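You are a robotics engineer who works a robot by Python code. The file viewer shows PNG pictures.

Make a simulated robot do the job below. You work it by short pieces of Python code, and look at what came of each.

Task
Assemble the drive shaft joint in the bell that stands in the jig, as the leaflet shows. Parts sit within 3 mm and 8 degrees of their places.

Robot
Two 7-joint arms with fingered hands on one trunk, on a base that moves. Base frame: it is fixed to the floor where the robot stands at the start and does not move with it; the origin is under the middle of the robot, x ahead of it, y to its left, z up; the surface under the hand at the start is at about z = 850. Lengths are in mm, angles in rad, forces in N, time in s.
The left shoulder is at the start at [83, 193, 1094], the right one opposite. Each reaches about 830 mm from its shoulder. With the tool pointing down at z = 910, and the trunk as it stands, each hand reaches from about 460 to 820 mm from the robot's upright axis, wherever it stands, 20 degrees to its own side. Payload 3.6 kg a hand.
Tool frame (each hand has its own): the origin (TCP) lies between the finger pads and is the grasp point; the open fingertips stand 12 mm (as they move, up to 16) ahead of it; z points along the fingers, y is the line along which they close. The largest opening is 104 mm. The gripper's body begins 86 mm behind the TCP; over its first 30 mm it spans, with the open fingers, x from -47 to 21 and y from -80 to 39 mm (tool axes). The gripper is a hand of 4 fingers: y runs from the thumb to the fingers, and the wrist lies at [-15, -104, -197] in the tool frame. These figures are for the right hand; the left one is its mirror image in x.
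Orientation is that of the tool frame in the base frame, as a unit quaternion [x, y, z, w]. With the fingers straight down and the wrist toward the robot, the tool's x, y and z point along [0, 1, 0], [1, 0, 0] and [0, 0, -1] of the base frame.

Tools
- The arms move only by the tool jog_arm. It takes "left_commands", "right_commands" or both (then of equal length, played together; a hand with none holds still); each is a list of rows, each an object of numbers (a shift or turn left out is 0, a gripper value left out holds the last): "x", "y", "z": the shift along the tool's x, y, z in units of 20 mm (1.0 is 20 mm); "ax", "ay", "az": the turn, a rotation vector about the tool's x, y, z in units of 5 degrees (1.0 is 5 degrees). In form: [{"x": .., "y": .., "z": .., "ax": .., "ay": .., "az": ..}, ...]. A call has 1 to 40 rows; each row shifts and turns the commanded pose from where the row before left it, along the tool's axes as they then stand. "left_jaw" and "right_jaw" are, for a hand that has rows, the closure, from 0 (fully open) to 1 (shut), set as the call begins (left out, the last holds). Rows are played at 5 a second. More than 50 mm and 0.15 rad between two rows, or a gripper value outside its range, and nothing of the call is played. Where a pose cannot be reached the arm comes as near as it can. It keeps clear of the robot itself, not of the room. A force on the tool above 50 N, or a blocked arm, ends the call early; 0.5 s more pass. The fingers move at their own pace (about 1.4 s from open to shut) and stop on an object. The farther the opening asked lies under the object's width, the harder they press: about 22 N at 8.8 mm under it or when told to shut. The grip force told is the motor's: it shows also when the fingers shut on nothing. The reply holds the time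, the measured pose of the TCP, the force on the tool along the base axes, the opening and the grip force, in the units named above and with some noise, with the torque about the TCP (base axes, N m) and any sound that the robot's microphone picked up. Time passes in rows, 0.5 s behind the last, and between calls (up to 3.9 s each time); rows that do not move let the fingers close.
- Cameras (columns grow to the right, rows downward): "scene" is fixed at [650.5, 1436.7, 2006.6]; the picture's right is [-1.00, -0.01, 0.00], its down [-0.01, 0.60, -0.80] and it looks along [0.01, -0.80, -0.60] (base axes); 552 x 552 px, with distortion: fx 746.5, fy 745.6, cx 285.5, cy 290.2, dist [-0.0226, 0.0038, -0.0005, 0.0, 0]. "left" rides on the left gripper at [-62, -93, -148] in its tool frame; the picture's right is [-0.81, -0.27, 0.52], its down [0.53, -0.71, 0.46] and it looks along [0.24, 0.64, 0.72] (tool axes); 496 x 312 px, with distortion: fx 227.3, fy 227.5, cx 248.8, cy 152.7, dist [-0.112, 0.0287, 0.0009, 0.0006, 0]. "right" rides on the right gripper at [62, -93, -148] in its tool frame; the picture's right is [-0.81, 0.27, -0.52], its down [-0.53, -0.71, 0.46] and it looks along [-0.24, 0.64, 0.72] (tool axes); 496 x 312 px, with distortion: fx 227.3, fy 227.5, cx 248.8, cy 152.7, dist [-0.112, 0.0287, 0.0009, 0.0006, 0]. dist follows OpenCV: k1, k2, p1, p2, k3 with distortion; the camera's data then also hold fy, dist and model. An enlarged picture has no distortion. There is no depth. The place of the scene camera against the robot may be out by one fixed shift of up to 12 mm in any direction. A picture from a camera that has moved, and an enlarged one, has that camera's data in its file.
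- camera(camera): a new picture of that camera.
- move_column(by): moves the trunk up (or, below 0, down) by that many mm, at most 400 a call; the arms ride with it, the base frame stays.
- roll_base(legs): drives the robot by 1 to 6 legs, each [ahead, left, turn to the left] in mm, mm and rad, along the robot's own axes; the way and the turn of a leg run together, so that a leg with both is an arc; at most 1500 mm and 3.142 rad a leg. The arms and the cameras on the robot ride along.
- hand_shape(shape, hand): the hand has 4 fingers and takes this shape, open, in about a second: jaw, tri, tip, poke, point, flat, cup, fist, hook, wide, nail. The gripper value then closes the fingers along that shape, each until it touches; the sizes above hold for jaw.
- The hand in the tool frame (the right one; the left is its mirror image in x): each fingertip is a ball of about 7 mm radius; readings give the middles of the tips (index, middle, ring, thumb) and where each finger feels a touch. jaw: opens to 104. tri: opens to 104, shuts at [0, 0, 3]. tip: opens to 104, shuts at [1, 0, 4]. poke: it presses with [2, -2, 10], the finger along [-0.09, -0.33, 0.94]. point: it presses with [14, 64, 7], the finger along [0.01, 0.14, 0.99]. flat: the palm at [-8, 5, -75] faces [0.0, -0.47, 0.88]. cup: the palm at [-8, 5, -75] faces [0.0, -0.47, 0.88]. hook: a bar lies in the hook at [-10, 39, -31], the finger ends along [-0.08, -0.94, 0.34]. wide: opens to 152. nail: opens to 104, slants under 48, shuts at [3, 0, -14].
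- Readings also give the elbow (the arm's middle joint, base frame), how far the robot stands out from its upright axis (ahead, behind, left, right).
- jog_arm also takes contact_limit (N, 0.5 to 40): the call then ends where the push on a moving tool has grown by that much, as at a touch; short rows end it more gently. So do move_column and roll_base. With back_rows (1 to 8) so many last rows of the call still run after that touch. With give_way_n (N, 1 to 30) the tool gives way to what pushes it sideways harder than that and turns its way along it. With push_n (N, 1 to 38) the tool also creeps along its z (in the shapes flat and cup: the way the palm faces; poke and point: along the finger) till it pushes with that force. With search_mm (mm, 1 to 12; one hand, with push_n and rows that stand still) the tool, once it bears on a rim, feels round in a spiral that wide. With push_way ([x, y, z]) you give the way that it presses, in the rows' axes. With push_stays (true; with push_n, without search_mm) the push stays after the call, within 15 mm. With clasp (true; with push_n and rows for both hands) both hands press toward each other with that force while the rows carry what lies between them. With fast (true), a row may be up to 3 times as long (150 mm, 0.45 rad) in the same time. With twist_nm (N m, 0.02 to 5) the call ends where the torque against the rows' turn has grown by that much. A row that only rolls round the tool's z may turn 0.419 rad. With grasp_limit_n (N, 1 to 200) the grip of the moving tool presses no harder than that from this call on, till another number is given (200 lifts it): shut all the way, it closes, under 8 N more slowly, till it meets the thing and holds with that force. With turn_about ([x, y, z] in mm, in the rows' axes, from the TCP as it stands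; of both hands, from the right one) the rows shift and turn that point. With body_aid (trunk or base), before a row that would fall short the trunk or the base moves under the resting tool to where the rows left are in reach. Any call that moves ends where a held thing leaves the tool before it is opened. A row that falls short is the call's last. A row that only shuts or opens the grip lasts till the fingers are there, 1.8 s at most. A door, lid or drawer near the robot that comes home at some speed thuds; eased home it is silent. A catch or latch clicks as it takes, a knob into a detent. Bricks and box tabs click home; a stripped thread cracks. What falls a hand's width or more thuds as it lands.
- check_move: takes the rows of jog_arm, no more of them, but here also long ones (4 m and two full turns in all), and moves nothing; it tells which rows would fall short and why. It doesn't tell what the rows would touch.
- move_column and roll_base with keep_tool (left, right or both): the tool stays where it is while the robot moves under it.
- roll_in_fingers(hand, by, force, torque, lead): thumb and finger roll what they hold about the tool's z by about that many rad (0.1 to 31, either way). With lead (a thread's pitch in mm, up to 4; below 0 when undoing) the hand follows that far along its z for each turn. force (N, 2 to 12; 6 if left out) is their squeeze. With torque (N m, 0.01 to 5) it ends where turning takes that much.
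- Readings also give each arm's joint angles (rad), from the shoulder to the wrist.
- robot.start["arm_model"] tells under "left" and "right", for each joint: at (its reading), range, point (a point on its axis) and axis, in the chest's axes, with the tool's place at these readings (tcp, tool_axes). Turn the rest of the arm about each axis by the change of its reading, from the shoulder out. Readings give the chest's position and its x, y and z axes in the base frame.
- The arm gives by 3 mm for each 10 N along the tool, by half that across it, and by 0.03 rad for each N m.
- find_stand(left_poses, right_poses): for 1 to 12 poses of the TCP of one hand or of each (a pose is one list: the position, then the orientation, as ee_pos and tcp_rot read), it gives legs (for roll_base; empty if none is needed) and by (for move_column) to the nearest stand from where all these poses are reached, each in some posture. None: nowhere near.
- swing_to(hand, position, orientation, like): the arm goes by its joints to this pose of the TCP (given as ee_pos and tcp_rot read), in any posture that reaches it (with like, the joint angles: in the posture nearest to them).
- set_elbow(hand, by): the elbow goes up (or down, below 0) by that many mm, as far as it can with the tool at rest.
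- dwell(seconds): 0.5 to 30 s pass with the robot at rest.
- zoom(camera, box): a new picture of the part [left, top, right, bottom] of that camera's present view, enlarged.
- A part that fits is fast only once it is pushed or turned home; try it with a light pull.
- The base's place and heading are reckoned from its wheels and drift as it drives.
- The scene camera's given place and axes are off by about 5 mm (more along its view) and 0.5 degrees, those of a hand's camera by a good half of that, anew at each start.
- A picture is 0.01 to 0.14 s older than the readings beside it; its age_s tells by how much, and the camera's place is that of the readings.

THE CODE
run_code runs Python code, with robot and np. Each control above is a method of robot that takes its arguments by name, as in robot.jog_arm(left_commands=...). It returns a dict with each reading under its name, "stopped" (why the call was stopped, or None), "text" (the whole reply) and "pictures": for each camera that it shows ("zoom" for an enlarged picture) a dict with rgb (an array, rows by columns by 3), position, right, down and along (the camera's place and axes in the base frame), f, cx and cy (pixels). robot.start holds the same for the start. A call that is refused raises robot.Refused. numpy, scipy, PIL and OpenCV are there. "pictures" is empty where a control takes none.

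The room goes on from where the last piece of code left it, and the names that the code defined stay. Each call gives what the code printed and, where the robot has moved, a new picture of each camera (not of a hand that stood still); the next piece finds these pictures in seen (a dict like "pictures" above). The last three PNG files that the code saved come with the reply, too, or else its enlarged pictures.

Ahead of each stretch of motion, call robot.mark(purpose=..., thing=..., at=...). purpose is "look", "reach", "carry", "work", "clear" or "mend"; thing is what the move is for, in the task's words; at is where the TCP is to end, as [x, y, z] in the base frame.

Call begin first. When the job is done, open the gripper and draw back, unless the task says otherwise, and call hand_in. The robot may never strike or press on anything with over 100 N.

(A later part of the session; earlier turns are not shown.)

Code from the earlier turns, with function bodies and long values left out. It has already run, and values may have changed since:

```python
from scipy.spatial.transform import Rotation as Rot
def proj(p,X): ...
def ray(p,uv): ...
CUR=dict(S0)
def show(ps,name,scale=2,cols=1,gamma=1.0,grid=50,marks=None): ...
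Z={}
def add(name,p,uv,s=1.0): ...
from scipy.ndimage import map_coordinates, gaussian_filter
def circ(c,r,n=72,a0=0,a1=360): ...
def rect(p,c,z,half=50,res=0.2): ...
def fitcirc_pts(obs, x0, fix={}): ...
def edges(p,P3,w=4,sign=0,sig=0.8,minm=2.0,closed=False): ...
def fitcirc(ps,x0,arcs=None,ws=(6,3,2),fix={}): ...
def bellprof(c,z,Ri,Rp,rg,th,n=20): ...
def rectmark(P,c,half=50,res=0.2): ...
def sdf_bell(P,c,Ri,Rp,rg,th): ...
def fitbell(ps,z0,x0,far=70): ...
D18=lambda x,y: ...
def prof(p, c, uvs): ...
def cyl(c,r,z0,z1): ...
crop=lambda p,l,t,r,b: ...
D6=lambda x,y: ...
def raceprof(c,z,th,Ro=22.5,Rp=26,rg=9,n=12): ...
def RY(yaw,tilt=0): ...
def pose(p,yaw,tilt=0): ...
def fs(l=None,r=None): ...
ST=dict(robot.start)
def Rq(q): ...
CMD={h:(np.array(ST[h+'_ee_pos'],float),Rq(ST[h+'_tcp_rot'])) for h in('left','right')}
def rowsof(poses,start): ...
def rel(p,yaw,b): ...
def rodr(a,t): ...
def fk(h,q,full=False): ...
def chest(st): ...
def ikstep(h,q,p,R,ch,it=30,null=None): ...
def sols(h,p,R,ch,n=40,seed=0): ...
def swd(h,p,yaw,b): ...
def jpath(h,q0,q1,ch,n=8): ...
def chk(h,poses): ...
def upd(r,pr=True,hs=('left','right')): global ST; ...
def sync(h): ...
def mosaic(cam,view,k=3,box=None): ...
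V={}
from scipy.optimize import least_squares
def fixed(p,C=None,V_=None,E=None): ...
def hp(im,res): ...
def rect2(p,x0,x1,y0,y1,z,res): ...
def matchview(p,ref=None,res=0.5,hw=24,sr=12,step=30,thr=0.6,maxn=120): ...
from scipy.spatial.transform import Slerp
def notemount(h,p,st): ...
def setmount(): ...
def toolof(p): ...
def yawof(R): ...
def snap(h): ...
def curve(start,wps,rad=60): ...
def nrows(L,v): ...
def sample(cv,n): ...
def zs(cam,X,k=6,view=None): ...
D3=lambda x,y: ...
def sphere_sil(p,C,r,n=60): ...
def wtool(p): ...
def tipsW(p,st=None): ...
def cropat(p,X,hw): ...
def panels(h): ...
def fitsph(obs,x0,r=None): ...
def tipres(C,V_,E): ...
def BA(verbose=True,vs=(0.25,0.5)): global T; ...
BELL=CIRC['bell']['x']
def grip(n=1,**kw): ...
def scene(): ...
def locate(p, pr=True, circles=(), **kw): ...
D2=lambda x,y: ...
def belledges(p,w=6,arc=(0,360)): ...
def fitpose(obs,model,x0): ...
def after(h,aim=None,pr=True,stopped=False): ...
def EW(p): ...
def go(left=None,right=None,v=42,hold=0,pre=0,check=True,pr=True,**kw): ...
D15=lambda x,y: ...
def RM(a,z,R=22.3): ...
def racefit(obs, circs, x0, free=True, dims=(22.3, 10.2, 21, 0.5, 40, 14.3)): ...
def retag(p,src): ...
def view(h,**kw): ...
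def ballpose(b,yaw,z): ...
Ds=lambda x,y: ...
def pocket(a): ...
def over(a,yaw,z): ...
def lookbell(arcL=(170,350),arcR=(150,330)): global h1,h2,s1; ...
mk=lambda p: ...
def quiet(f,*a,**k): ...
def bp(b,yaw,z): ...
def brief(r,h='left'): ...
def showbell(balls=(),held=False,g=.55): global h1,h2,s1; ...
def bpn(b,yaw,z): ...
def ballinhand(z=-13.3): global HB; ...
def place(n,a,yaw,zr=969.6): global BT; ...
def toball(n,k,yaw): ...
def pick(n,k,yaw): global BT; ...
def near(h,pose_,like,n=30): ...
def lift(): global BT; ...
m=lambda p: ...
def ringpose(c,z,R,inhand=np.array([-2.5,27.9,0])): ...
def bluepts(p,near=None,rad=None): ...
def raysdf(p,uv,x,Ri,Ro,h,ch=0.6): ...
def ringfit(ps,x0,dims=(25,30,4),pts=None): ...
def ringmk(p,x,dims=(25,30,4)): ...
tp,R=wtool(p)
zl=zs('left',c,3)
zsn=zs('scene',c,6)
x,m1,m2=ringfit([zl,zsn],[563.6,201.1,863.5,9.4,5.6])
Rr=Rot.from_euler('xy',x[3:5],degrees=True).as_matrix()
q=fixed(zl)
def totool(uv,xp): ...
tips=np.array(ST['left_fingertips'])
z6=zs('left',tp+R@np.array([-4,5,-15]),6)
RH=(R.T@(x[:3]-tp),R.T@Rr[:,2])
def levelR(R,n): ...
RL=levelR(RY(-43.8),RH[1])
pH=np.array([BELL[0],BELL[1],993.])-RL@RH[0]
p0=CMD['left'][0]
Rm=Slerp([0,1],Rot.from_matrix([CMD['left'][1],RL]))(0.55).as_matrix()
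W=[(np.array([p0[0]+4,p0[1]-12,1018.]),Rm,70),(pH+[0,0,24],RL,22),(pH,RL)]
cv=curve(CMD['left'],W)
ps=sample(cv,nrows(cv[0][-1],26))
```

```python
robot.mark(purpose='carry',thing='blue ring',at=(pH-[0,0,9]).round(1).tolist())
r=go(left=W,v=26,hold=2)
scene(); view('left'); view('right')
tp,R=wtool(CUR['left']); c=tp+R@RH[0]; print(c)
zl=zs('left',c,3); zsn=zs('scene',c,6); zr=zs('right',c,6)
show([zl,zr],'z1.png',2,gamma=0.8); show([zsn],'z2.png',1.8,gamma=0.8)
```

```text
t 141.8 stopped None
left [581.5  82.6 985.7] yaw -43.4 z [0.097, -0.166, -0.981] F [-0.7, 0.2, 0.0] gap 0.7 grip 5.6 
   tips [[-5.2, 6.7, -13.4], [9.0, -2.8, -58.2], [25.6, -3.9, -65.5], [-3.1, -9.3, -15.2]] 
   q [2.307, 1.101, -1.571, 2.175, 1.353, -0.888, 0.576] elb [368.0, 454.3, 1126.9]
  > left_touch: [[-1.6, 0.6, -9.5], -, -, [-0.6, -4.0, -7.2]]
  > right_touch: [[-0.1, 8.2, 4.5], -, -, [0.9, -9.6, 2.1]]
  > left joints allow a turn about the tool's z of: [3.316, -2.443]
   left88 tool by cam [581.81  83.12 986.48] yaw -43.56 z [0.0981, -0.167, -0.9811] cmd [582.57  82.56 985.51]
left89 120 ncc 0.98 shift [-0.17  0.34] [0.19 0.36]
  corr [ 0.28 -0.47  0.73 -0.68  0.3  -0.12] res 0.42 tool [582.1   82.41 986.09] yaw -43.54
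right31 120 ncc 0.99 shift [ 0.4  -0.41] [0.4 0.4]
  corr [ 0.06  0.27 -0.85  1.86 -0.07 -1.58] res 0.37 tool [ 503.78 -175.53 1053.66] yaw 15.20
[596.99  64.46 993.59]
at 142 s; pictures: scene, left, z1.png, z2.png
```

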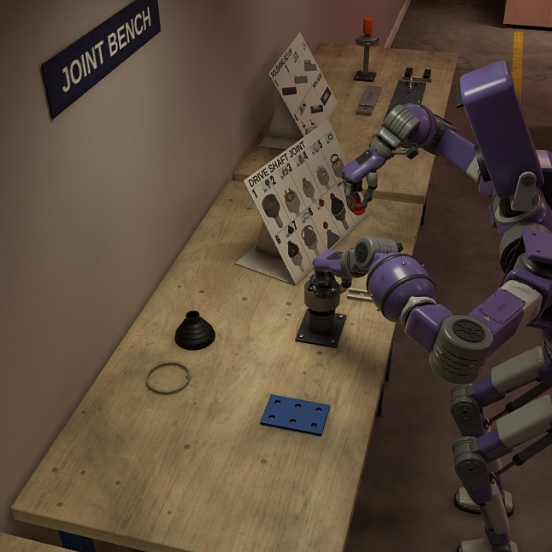

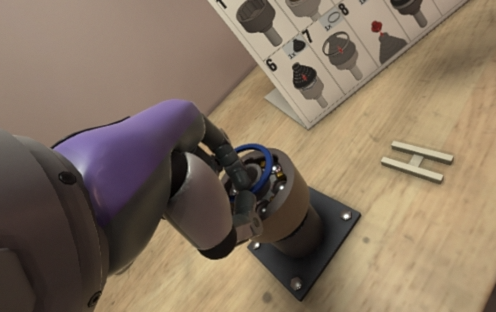

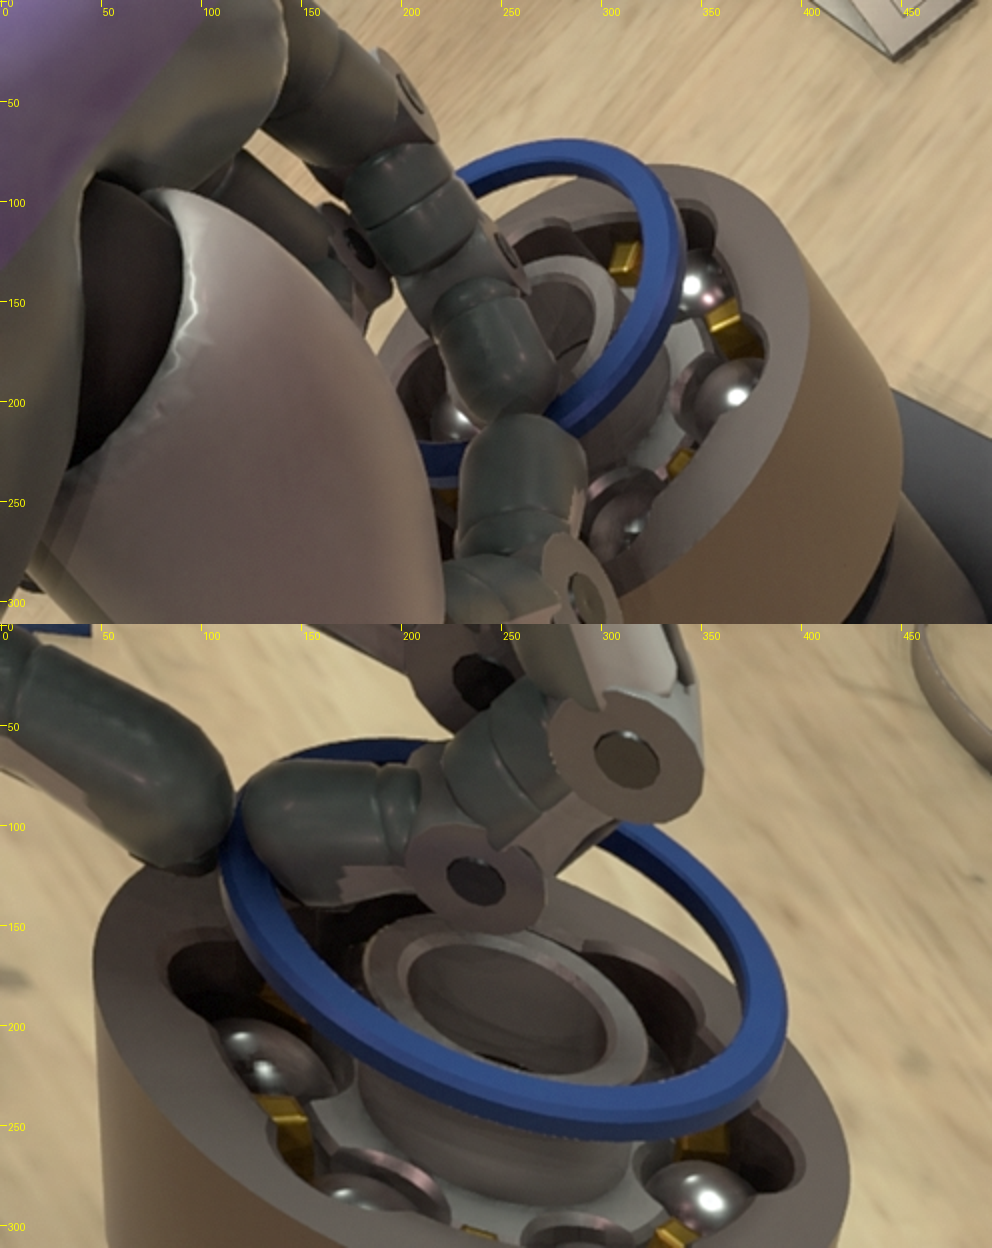

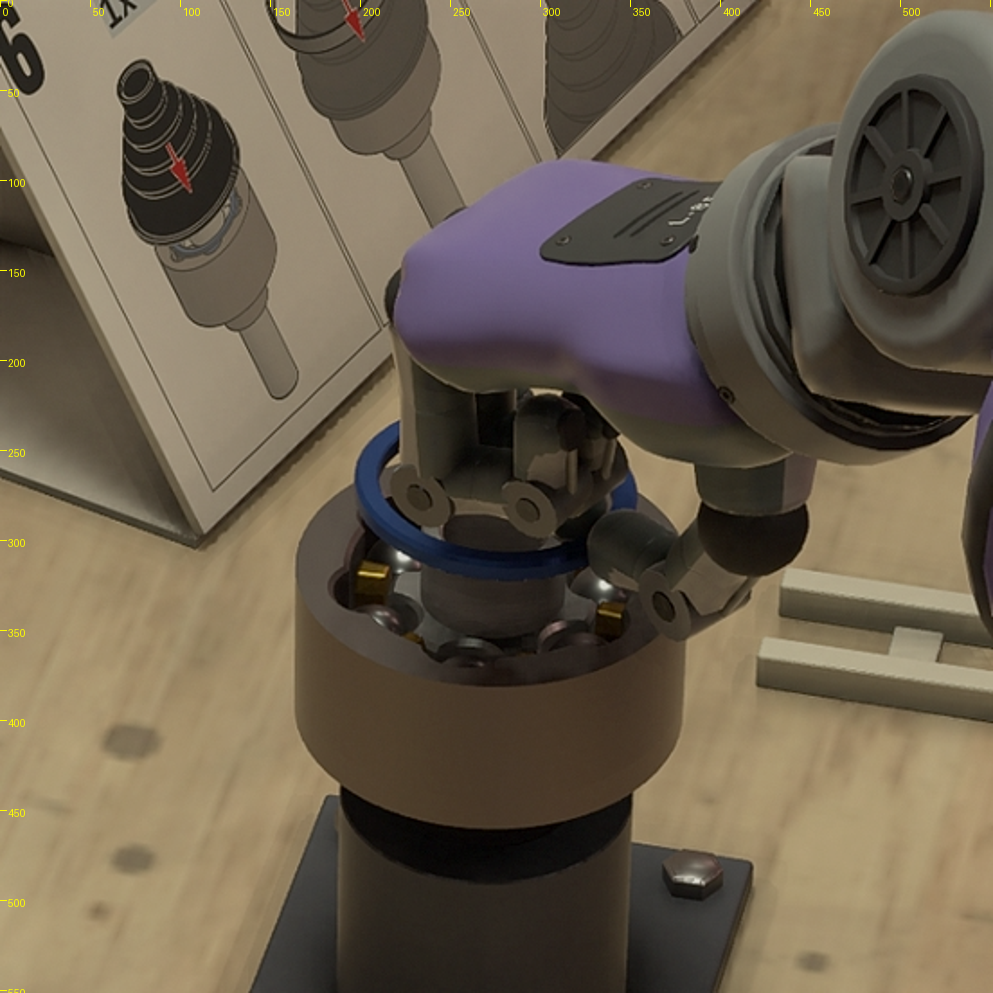

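```python
x,m1,m2=ringfit([zl,zsn,zr],[*c,0,0]); print(x,m1,m2)
for pair in ([zl,zsn],[zl,zr],[zsn,zr]): print(ringfit(pair,x))
for dims in ((24.7,30.3,4.5),(24.8,30,4.5),(25,30,5)): print(dims,ringfit([zl,zsn,zr],x,dims))
Rr=Rot.from_euler('xy',x[3:5],degrees=True).as_matrix()
print('in tool',R.T@(x[:3]-tp),R.T@Rr[:,2])
def bmk(p): return [(proj(fixed(p),np.vstack([circ(BELL[:3],BELL[3]),circ(BELL[:3],31.4),circ([597.3,64.1,985.3],15.3)])),(255,0,0))]
show([zl,zr],'z1.png',2,gamma=0.8,marks=[ringmk(p,x)+bmk(p) for p in (zl,zr)]); show([zsn],'z2.png',1.8,gamma=0.8,marks=[ringmk(zsn,x)+bmk(zsn)])
```

```text
[597.34  63.85 993.26   0.51  -3.12] 0.2778780819239662 -0.07396274870863406
(array([597.01,  64.37, 993.45,   1.13,  -2.83]), np.float64(0.22708364913947027), np.float64(-0.07552535006231553))
(array([597.72,  63.92, 992.94,   0.15,  -3.28]), np.float64(0.24018399581327632), np.float64(-0.03770164842432966))
(array([597.32,  63.44, 993.46,  -0.33,  -3.54]), np.float64(0.27470335537428203), np.float64(0.010861289205619795))
(24.7, 30.3, 4.5) (array([597.47,  63.48, 992.86,  -0.42,  -2.73]), np.float64(0.5133051265643269), np.float64(-0.37687613574146095))
(24.8, 30, 4.5) (array([597.48,  63.6 , 992.92,  -0.15,  -3.32]), np.float64(0.3546546278267416), np.float64(-0.21099757287195187))
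(25, 30, 5) (array([597.44,  63.61, 992.59,  -0.41,  -2.75]), np.float64(0.36863672157542304), np.float64(-0.27844269695174123))
in tool [-3.1  24.75 -2.46] [-0.1   0.15 -0.98]
at 142 s; pictures: z1.png, z2.png
```

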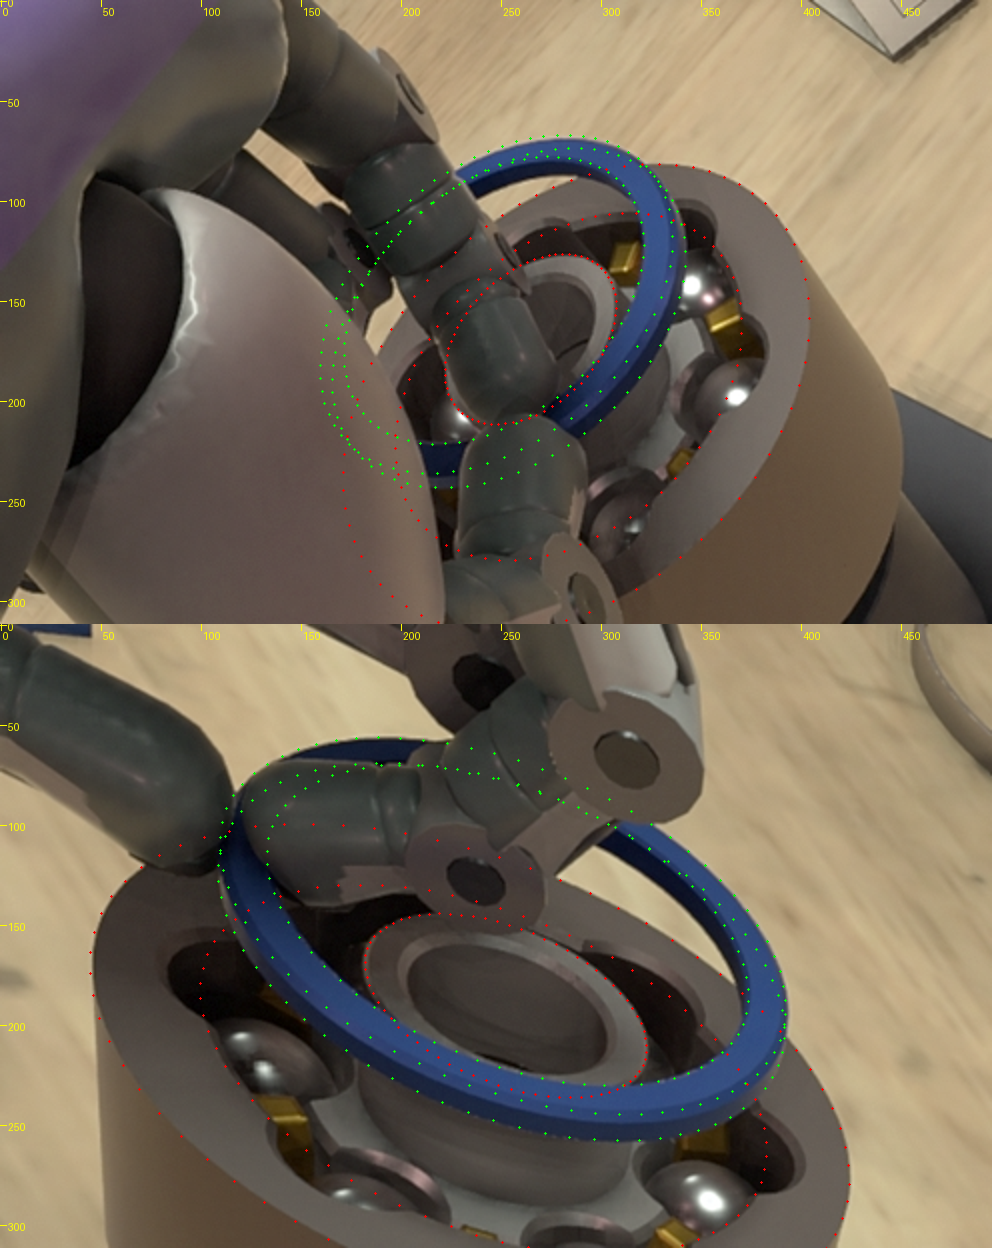

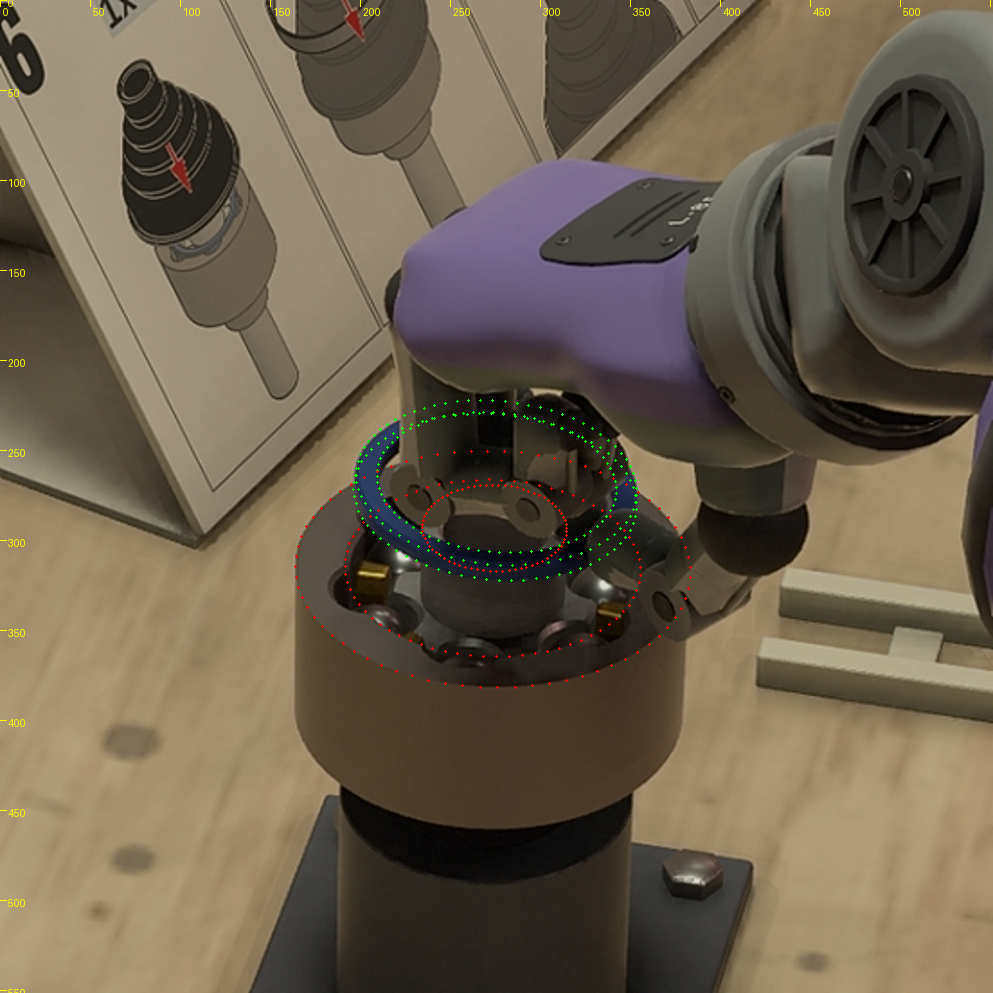

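```python
def snapedges(p,P,x,dims,w=3):
    # refine silhouette points along the normal by colour gradient
    im=gaussian_filter(p['rgb'].astype(float),(0.8,0.8,0)); out=[]
    s0=raysdf(p,P,x,*dims); gx=raysdf(p,P+[.5,0],x,*dims)-raysdf(p,P-[.5,0],x,*dims); gy=raysdf(p,P+[0,.5],x,*dims)-raysdf(p,P-[0,.5],x,*dims)
    g=np.c_[gx,gy]; gn=np.linalg.norm(g,axis=1); s=np.arange(-w,w+.01,.25)
    for u,n_,m,d in zip(P,g,gn,s0):
        if m<1e-3 or abs(d)>0.8: continue
        n_=n_/m; pts=u+s[:,None]*n_
        pr=np.array([map_coordinates(im[...,k],[pts[:,1],pts[:,0]],order=1) for k in range(3)])
        gg=np.linalg.norm(gaussian_filter(np.gradient(pr,axis=1),(0,2)),axis=0)*4; i=np.argmax(gg)
        if 0<i<len(s)-1 and gg[i]>3: out.append(pts[i])
    return np.array(out)
def ringfit2(ps,x,dims=(25,30,4)):
    ob=[(p,snapedges(p,bluepts(p,x[:3],42),x,dims)) for p in ps]
    s=least_squares(lambda y:np.concatenate([raysdf(p,e,y[:5],*y[5:8]) for p,e in ob]),np.r_[x,dims],loss='cauchy',f_scale=0.15)
    return s.x,np.median(np.abs(s.fun)),ob
y,m,ob=ringfit2([zl,zsn,zr],x); print(y,m)
y,m,ob=ringfit2([zl,zsn,zr],y[:5],y[5:]); print(y,m)
for pair in ([zl,zsn],[zl,zr],[zsn,zr]): print(ringfit2(pair,y[:5],y[5:])[:2])
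xb,sd,obs=fitcirc([zl,zsn,zr],BELL,ws=(4,2,2)); print('bell',xb,sd)
for pair in ([zl,zsn],[zl,zr],[zsn,zr]): print(fitcirc(pair,BELL,ws=(4,2,2))[:2])
show([zl,zr],'z1.png',2,gamma=0.8,marks=[[ob[0][1],(obs[0][1],(255,0,0))],[ob[2][1],(obs[2][1],(255,0,0))]])
```

```text
[597.39  63.97 992.99   0.89  -3.31  24.78  29.9    4.16] 0.11184271785834649
[597.39  63.96 992.99   0.88  -3.33  24.77  29.9    4.16] 0.10967147680857056
(array([597.32,  63.9 , 992.83,   1.16,  -3.28,  24.82,  29.9 ,   4.2 ]), np.float64(0.06695020539231689))
(array([597.57,  64.07, 992.84,   0.73,  -3.06,  24.91,  30.01,   4.15]), np.float64(0.09277142945876349))
(array([597.42,  63.83, 992.99,   0.66,  -3.23,  24.83,  29.87,   4.29]), np.float64(0.08351250331562265))
bell [597.59  64.56 975.32  41.91] 0.16311001032796762
(array([597.57,  64.4 , 975.17,  41.88]), np.float64(0.17893552377888836))
(array([597.64,  64.54, 975.3 ,  41.95]), np.float64(0.21123208263517626))
(array([597.64,  64.63, 975.37,  41.89]), np.float64(0.13571711632172842))
at 142 s; pictures: z1.png
```

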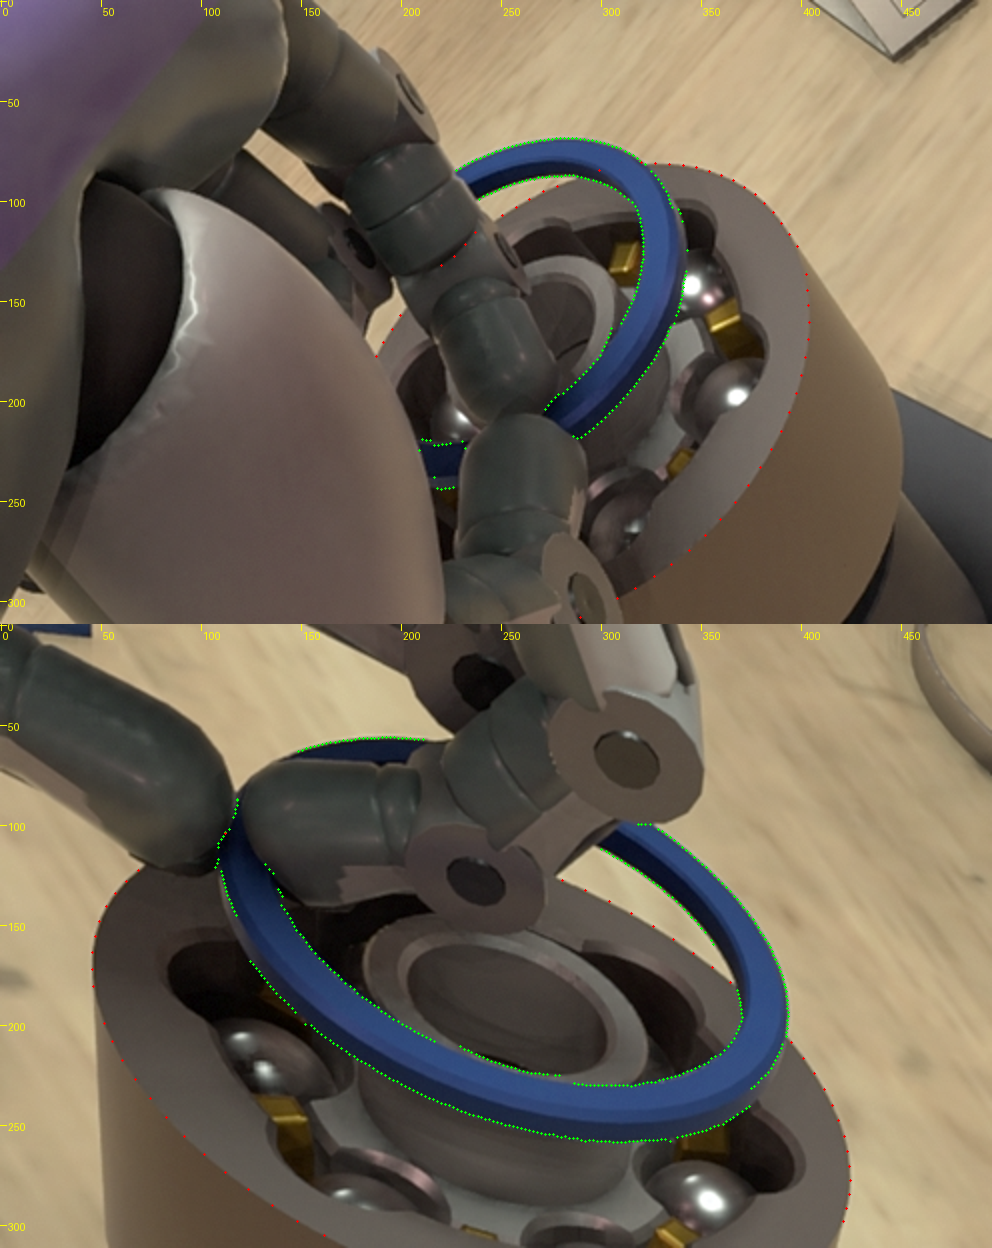

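```python
Rr=Rot.from_euler('xy',y[3:5],degrees=True).as_matrix()
tp,R=CMD['left']; RH=(R.T@(y[:3]-tp),R.T@Rr[:,2])
RL=levelR(R,RH[1]); tips=np.array(ST['left_fingertips'])
pF=np.array([597.6,64.55,984.0])-RL@RH[0]; print(pF,pF+tips@RL.T)
r=go(left=[(pF,RL)],v=5,hold=2,contact_limit=2)
scene(); view('left'); view('right')
tp,R=wtool(CUR['left']); c=tp+R@RH[0]; print(c)
zl=zs('left',c,3); zsn=zs('scene',c,6); zr=zs('right',c,6)
x,m1,m2=ringfit([zl,zsn,zr],[*c,0,0]); y,m,ob=ringfit2([zl,zsn,zr],x); print(y,m)
print('bell',fitcirc([zl,zsn,zr],BELL,ws=(4,2,2))[:2])
show([zl,zr],'z1.png',2,gamma=0.8,marks=[[ob[0][1]],[ob[2][1]]])
```

```text
[581.92  82.9  977.71] [[ 582.62   77.09  992.45]
 [ 583.76  101.81 1033.53]
 [ 594.13  115.76 1038.8 ]
 [ 572.45   89.71  991.53]]
t 143.8 stopped None
left [582.7  84.2 977.1] yaw -42.9 z [0.045, -0.184, -0.982] F [0.5, 0.7, -0.5] gap 0.7 grip 5.9 
   tips [[-5.2, 6.7, -13.4], [9.0, -2.8, -58.2], [25.6, -3.9, -65.5], [-3.1, -9.3, -15.2]] 
   q [2.283, 1.101, -1.571, 2.138, 1.414, -0.874, 0.536] elb [366.0, 455.9, 1126.5]
  > left_touch: [[-1.7, 0.4, -9.6], -, -, [-0.9, -3.7, -8.0]]
  > right_touch: [[0.1, 7.8, 3.8], -, -, [0.2, -10.2, 3.2]]
  > left joints allow a turn about the tool's z of: [3.316, -2.967]
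   left90 tool by cam [583.33  85.05 977.5 ] yaw -43.00 z [0.0452, -0.1831, -0.9821] cmd [581.92  82.9  977.71]
left91 120 ncc 0.98 shift [0.5  0.71] [0.16 0.11]
  corr [ 0.47 -0.2   0.38  0.74  1.23 -0.3 ] res 0.41 tool [583.13  84.28 977.12] yaw -43.04
right32 120 ncc 0.99 shift [ 0.38 -0.31] [0.35 0.38]
  corr [ 0.17  0.3  -0.75  1.68 -0.17 -1.46] res 0.33 tool [ 503.88 -175.52 1053.73] yaw 15.20
[598.78  65.95 983.51]
[598.75  65.89 983.43  -0.28   0.06  24.95  29.91   4.34] 0.0954085895136878
bell (array([597.59,  64.58, 975.41,  41.92]), np.float64(0.19851055598272746))
at 144 s; pictures: scene, left, z1.png
```

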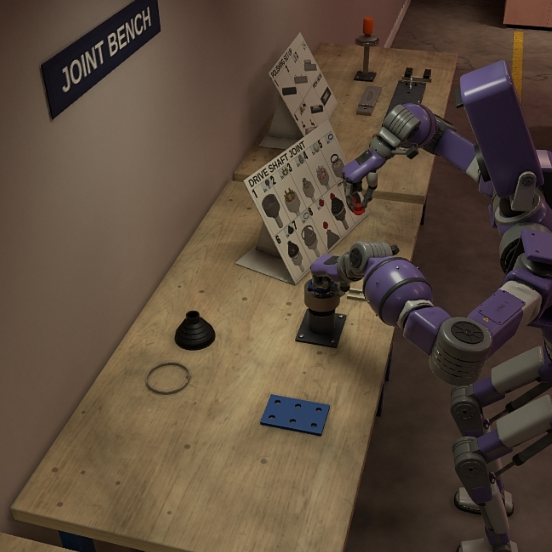

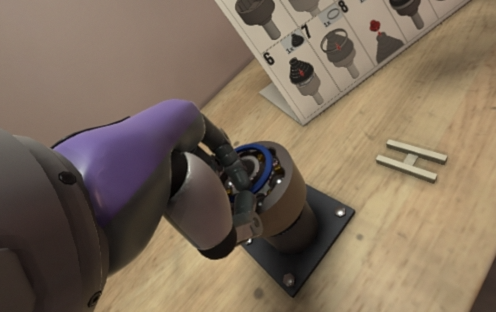

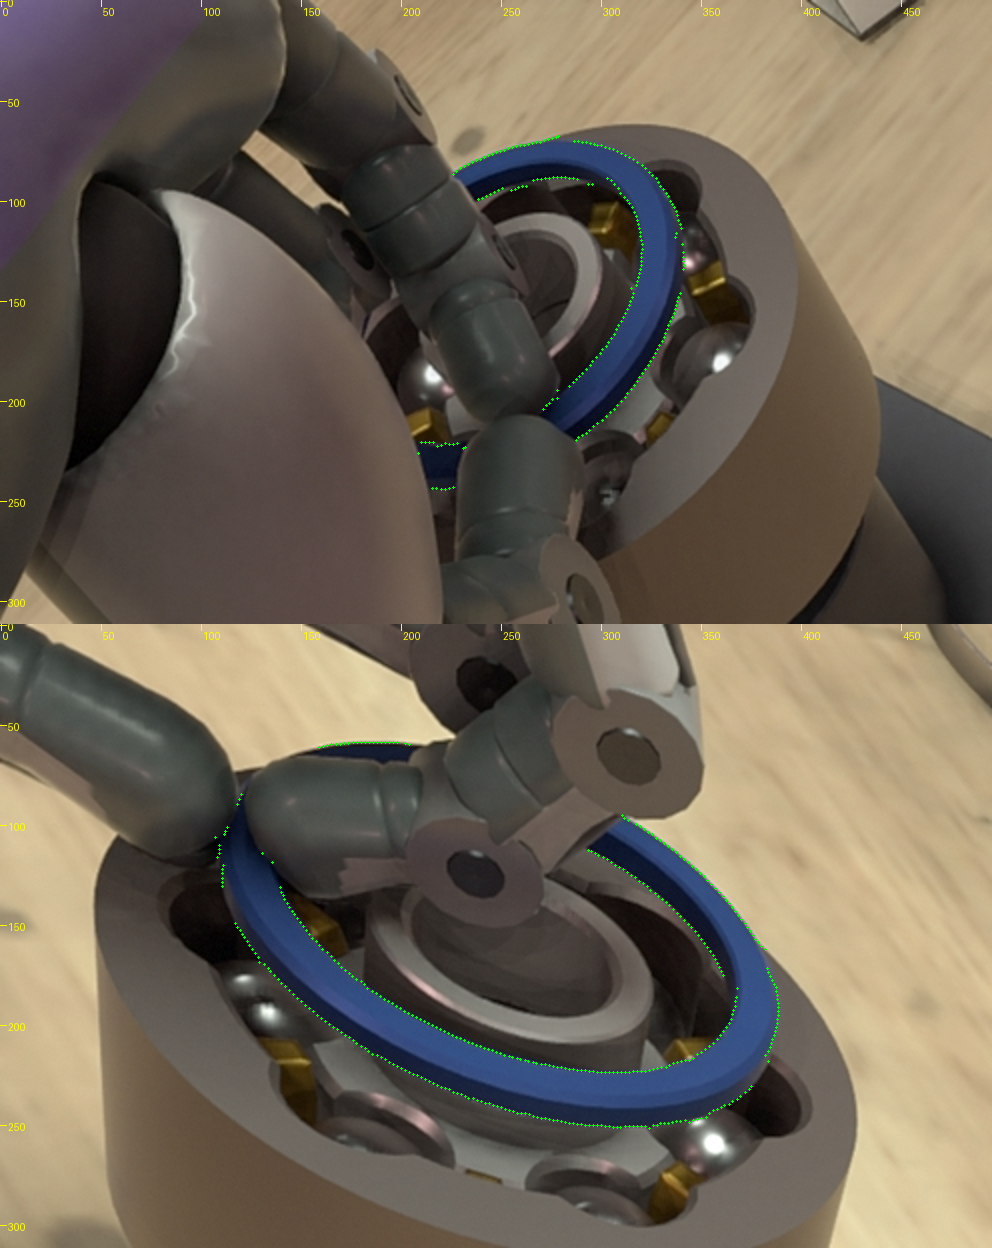

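```python
def measring():
    global zl,zsn,zr,y,ob,xb
    scene(); view('left'); view('right')
    tp,R=wtool(CUR['left']); c=tp+R@RH[0]; print(c)
    zl=zs('left',c,3); zsn=zs('scene',c,6); zr=zs('right',c,6)
    x,m1,m2=ringfit([zl,zsn,zr],[*c,0,0]); y,m,ob=ringfit2([zl,zsn,zr],x); print('ring',y,m)
    xb=fitcirc([zl,zsn,zr],BELL,ws=(4,2,2))[0]; print('bell',xb,'off',y[:2]-xb[:2])
tp,R=CMD['left']
r=go(left=[(tp+[-1.15,-1.3,0],R)],v=5,hold=2)
measring()
show([zl,zr],'z1.png',2,gamma=0.8)
```

```text
t 144.7 stopped None
left [580.4  82.8 976.4] yaw -42.9 z [0.045, -0.184, -0.982] F [0.7, -0.1, 0.0] gap 0.7 grip 6.6 
   tips [[-5.2, 6.7, -13.4], [9.0, -2.8, -58.2], [25.6, -3.9, -65.5], [-3.1, -9.3, -15.2]] 
   q [2.283, 1.1, -1.571, 2.145, 1.407, -0.876, 0.546] elb [368.9, 451.5, 1125.2]
  > left_touch: [[-2.2, 1.7, -8.7], -, -, [-1.4, -4.2, -8.1]]
  > right_touch: [[0.0, 8.0, 3.7], -, -, [0.0, -9.6, 2.6]]
  > left joints allow a turn about the tool's z of: [3.316, -2.443]
   left92 tool by cam [580.49  82.76 977.  ] yaw -43.07 z [0.0451, -0.1847, -0.9818] cmd [581.98  82.98 977.12]
left93 120 ncc 0.98 shift [-0.94 -0.11] [0.1  0.19]
  corr [-0.8  -0.23  0.69 -1.    0.25 -0.45] res 0.49 tool [581.48  82.83 976.96] yaw -43.04
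right33 120 ncc 0.99 shift [ 0.41 -0.32] [0.38 0.37]
  corr [ 0.06  0.33 -0.79  1.88 -0.01 -1.55] res 0.37 tool [ 503.81 -175.47 1053.71] yaw 15.20
[597.13  64.5  983.35]
ring [597.06  64.54 983.34   0.02   0.1   24.92  29.92   4.27] 0.10145372249979268
bell [597.56  64.59 975.37  41.91] off [-0.51 -0.05]
at 145 s; pictures: scene, z1.png
```

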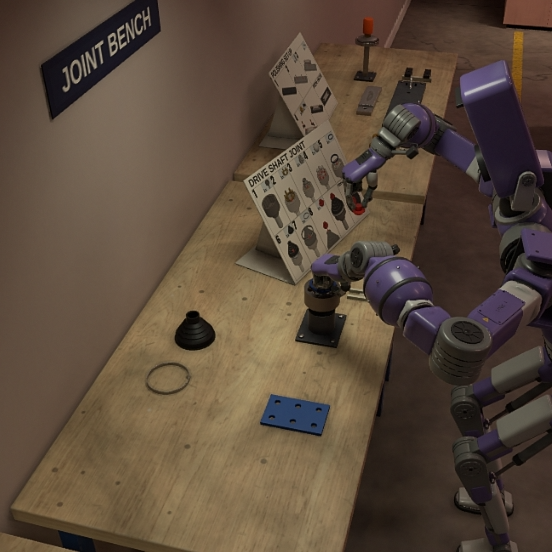

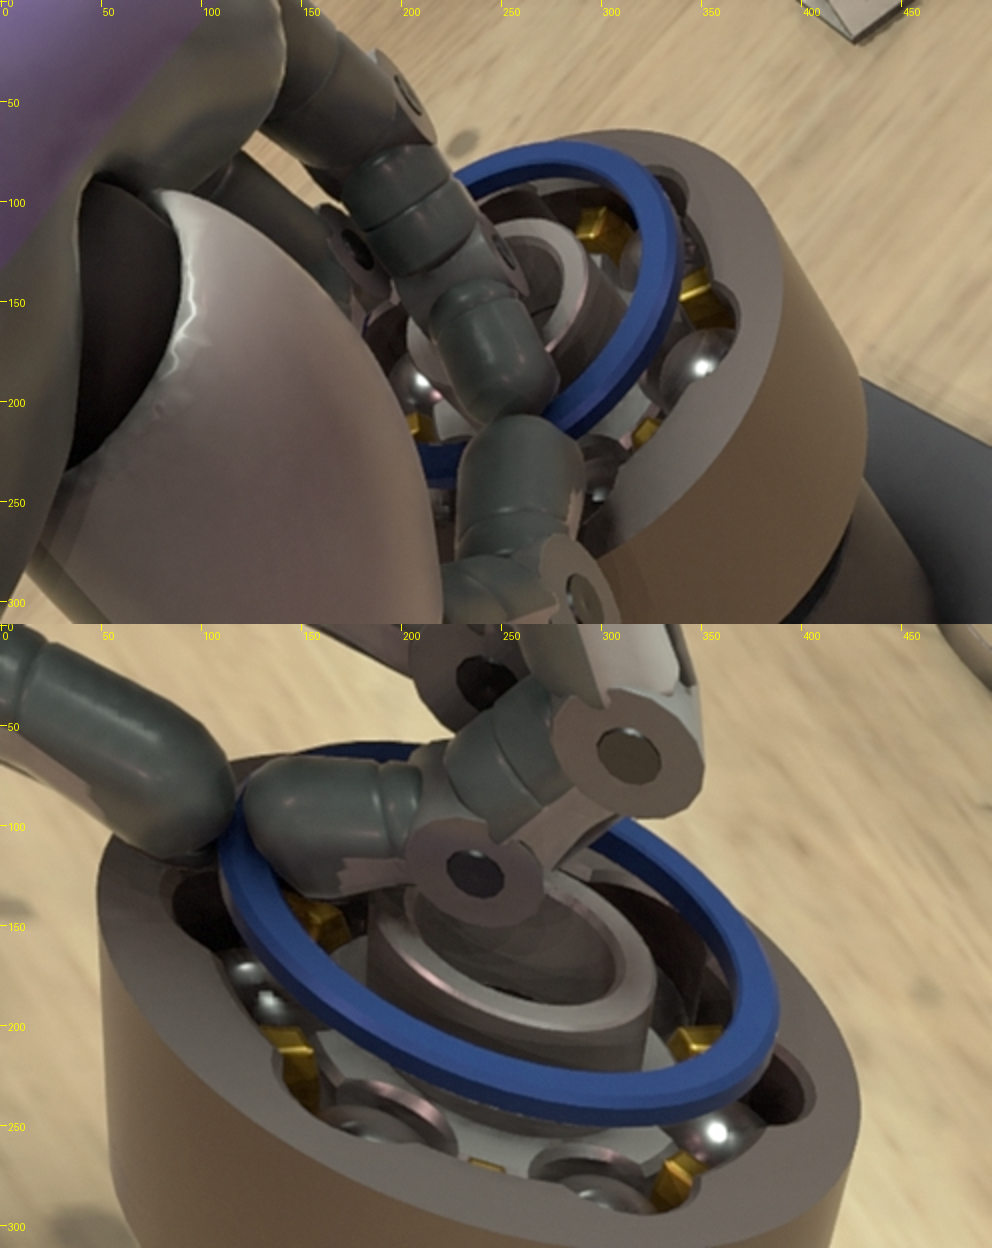

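```python
tp,R=CMD['left']
r=go(left=[(tp+[0.55,-0.1,-0.3],R)],v=5,hold=1,pr=False); brief(r)
measring()
```

```text
t 145.2 stop None F [-0.1, 0.7, 0.3] gap 0.7 grip 5.9 ['left_touch: [[-2.3, 1.2, -9.9], -, -, [-0.3, -3.1, -7.9]]'] q [2.283, 1.1, -1.571, 2.145, 1.407, -0.876, 0.546]
left95 120 ncc 0.98 shift [-0.97 -0.12] [0.1  0.19]
  corr [-0.81 -0.26  0.74 -1.08  0.26 -0.4 ] res 0.46 tool [581.52  82.78 976.95] yaw -43.05
right34 120 ncc 0.99 shift [ 0.4 -0.3] [0.37 0.37]
  corr [ 0.13  0.31 -0.79  1.79 -0.12 -1.53] res 0.37 tool [ 503.84 -175.5  1053.74] yaw 15.20
[597.17  64.45 983.35]
ring [597.1   64.48 983.35  -0.04   0.07  24.9   29.92   4.24] 0.10646813928577442
bell [597.58  64.57 975.35  41.9 ] off [-0.48 -0.09]
at 145 s; pictures: scene, 982_zoom.png, 983_zoom.png, 984_zoom.png
```

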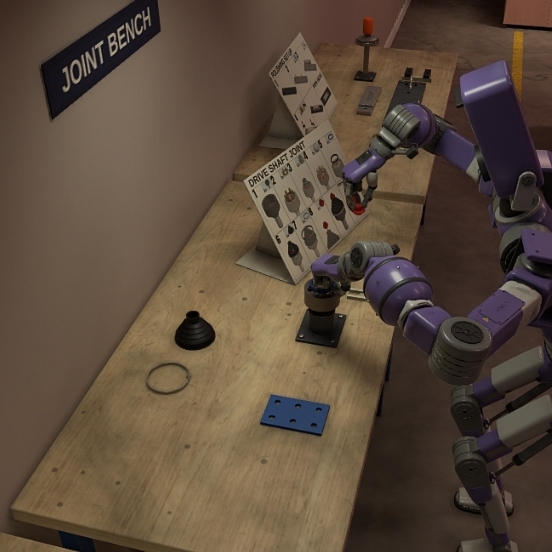

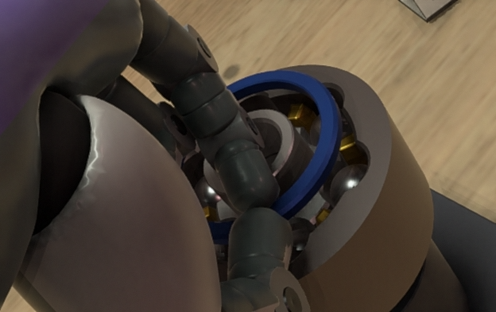

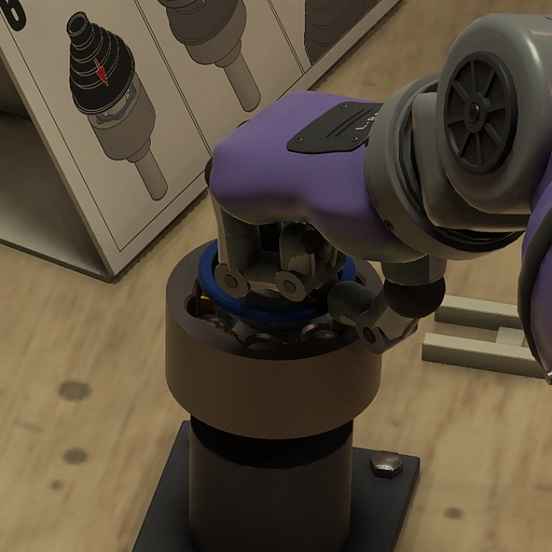

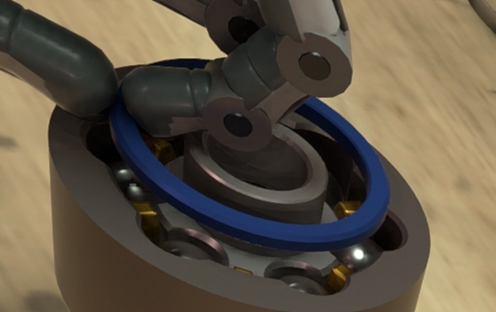

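```python
robot.mark(purpose='clear',thing='blue ring',at=CMD['left'][0].round(1).tolist())
r=upd(robot.jog_arm(left_commands=[{}],left_jaw=0.86),True,['left'])
scene(); view('left'); view('right')
c=np.array([597.6,64.6,972.])
zl=zs('left',c,3); zsn=zs('scene',c,6); zr=zs('right',c,6)
show([zl,zr],'z1.png',2,gamma=0.8); show([zsn],'z2.png',1.8,gamma=0.8)
```

```text
t 146.6 stopped None
left [580.5  82.8 976.5] yaw -42.9 z [0.045, -0.184, -0.982] F [0.7, -0.5, 0.3] gap 14.6 grip 0.0 
   tips [[-3.3, 14.5, -12.6], [8.7, -4.2, -48.1], [25.1, -6.7, -55.6], [-1.7, -15.0, -15.2]] 
   q [2.283, 1.1, -1.571, 2.145, 1.407, -0.876, 0.546] elb [368.9, 451.5, 1125.2]
  > right_touch: [[-0.9, 8.1, 3.8], -, -, [0.4, -10.0, 3.5]]
  > left joints allow a turn about the tool's z of: [3.316, -2.967]
left96 120 ncc 0.98 shift [-0.93 -0.16] [0.1  0.19]
  corr [-0.8  -0.18  0.67 -1.01  0.23 -0.49] res 0.45 tool [581.52  82.85 977.1 ] yaw -43.04
right35 120 ncc 0.99 shift [ 0.4  -0.31] [0.38 0.4 ]
  corr [ 0.16  0.34 -0.81  1.87 -0.21 -1.51] res 0.39 tool [ 503.82 -175.52 1053.74] yaw 15.21
at 147 s; pictures: scene, left, z1.png, z2.png
```

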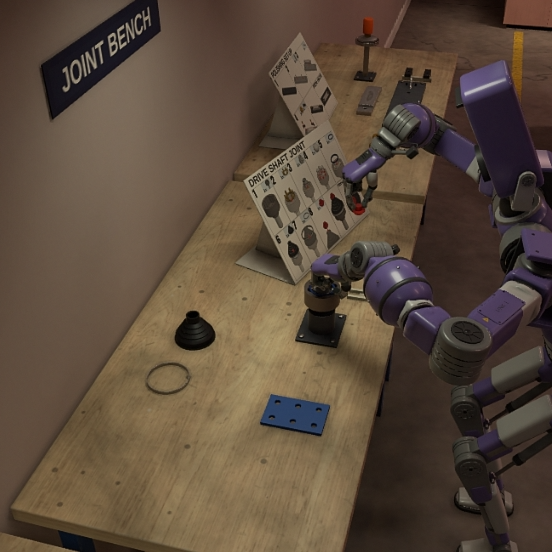

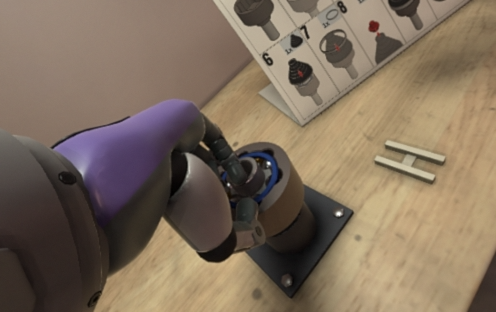

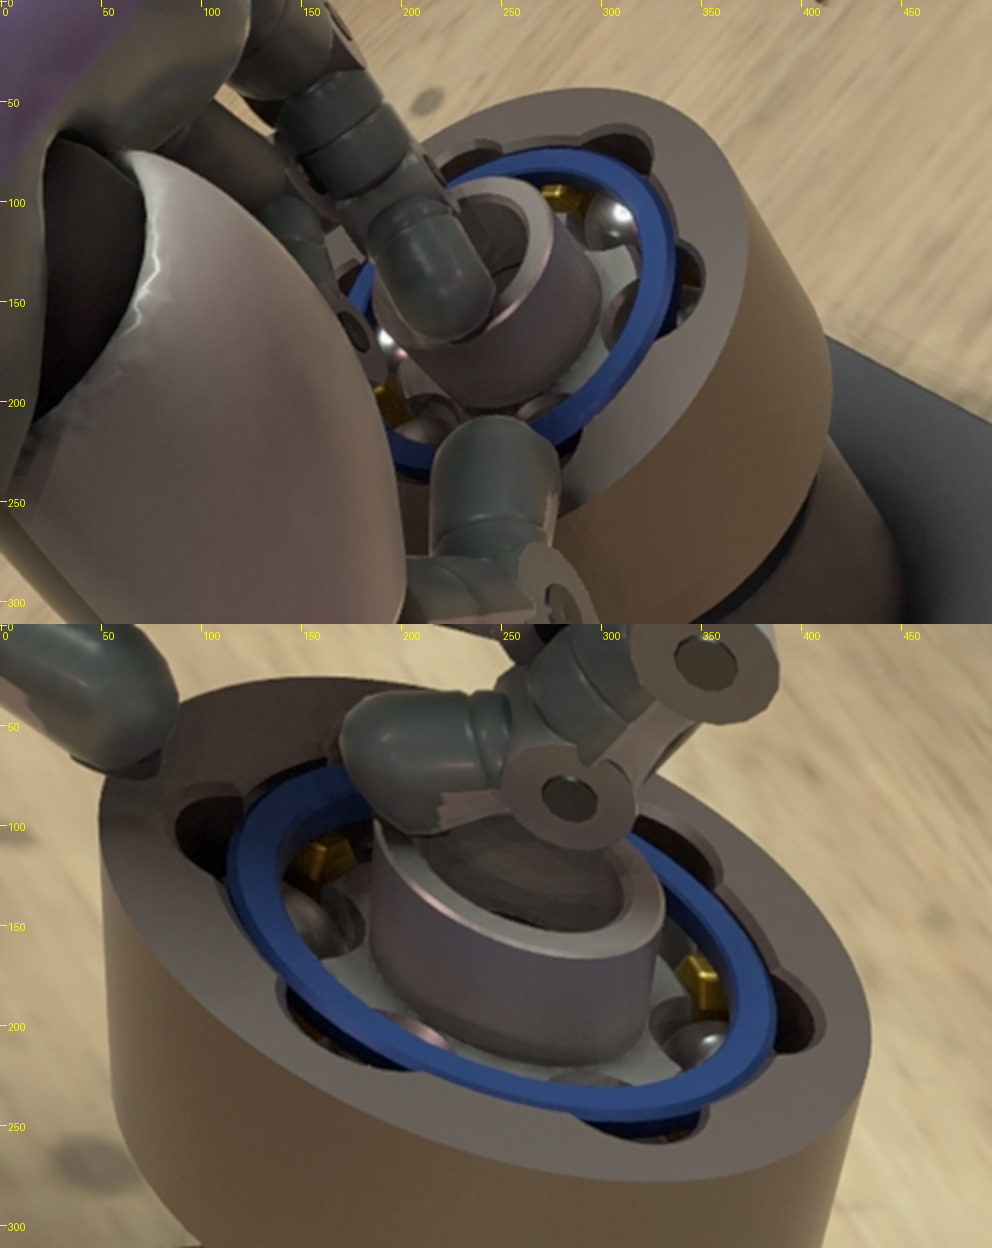

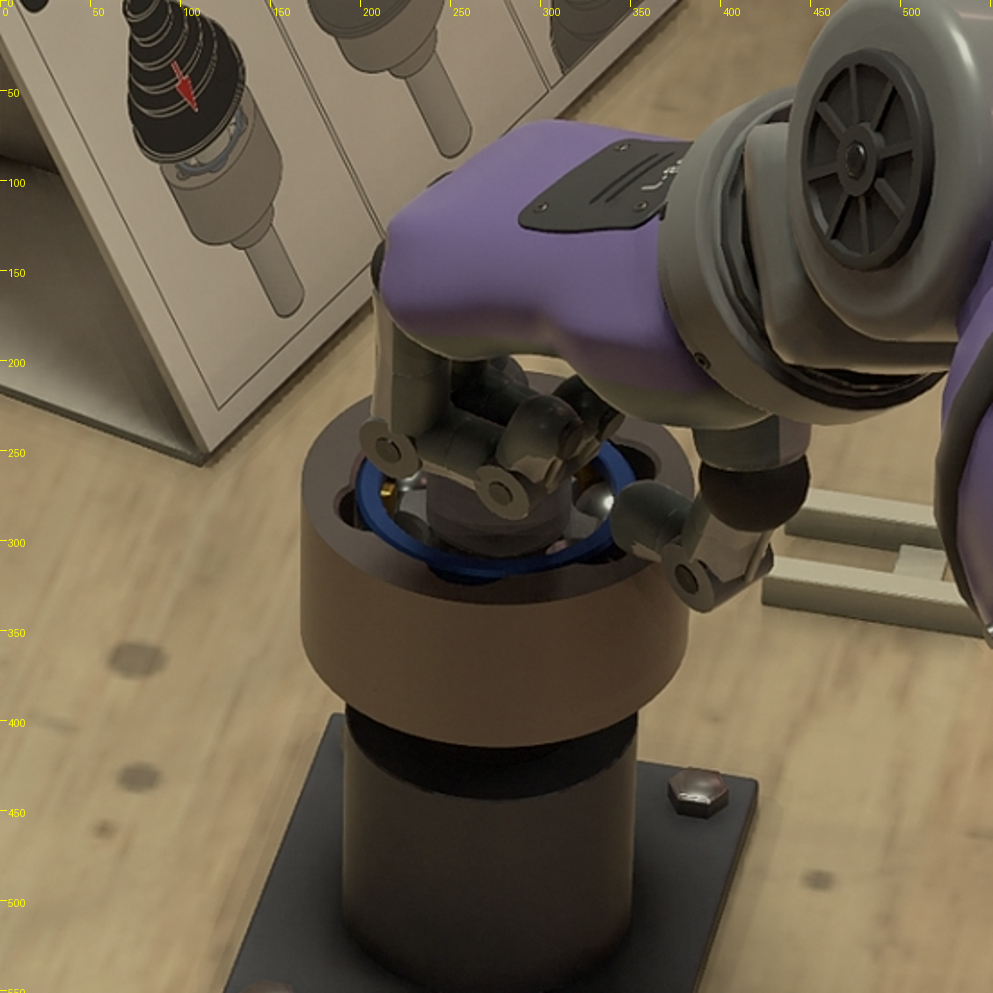

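```python
for zz in (973.2,975.3):
    pass
def mk2(p,z): return proj(fixed(p),np.vstack([circ([597.6,64.6,z],25.5,60),circ([597.6,64.6,z],29.4,60)]))
zl6=zs('left',c+[-12,-14,0],6)
x,m1,m2=ringfit([zl,zsn,zr],[597.6,64.6,970.5,0,0]); print(x,m1,m2); y,m,ob=ringfit2([zl,zsn,zr],x); print('ring',y,m)
show([zl,zr],'z1.png',2,gamma=0.8,marks=[ringmk(p,x) for p in (zl,zr)])
print(list(V.keys())[:40]); print(list(Z.keys()))
a=robot.zoom(camera='scene',box=[262,205,342,285])['pictures']['zoom']
show([a],'z2.png',2,gamma=0.8)
```

```text
[597.74  64.22 970.51  -0.48   0.23] 0.24895046476192212 -0.12360392945634921
ring [597.73  64.31 969.7   -0.06  -0.    24.9   29.7    4.56] 0.10118271009694849
['left1', 'right1', 'left2', 'right2', 'left4', 'right4', 'left6', 'right6', 'left8', 'right7', 'right8', 'right9', 'right10', 'right11', 'right12', 'left10', 'left12', 'right14', 'left14', 'right16', 'left15', 'right17', 'left16', 'left18', 'right20', 'left20', 'left22', 'right21', 'left24', 'left26', 'left28', 'left29', 'right22', 'left31', 'left33', 'left35', 'left37', 'left39', 'left41', 'left43']
[('bell', 'scene'), ('bell', 'left'), ('bell', 'right'), ('cage', 'scene'), ('cage', 'left'), ('cage', 'right'), ('race', 'scene'), ('plug', 'scene'), ('plug', 'right'), ('boot', 'scene'), ('boot', 'left'), ('boot', 'right'), ('band', 'scene'), ('band', 'left'), ('band', 'right'), ('ring', 'scene'), ('ring', 'left'), ('ring', 'right'), ('tray', 'scene'), ('tray', 'left'), ('tray', 'right'), ('jig', 'scene'), ('jig', 'left'), ('jig', 'right')]
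at 147 s; pictures: z1.png, z2.png
```

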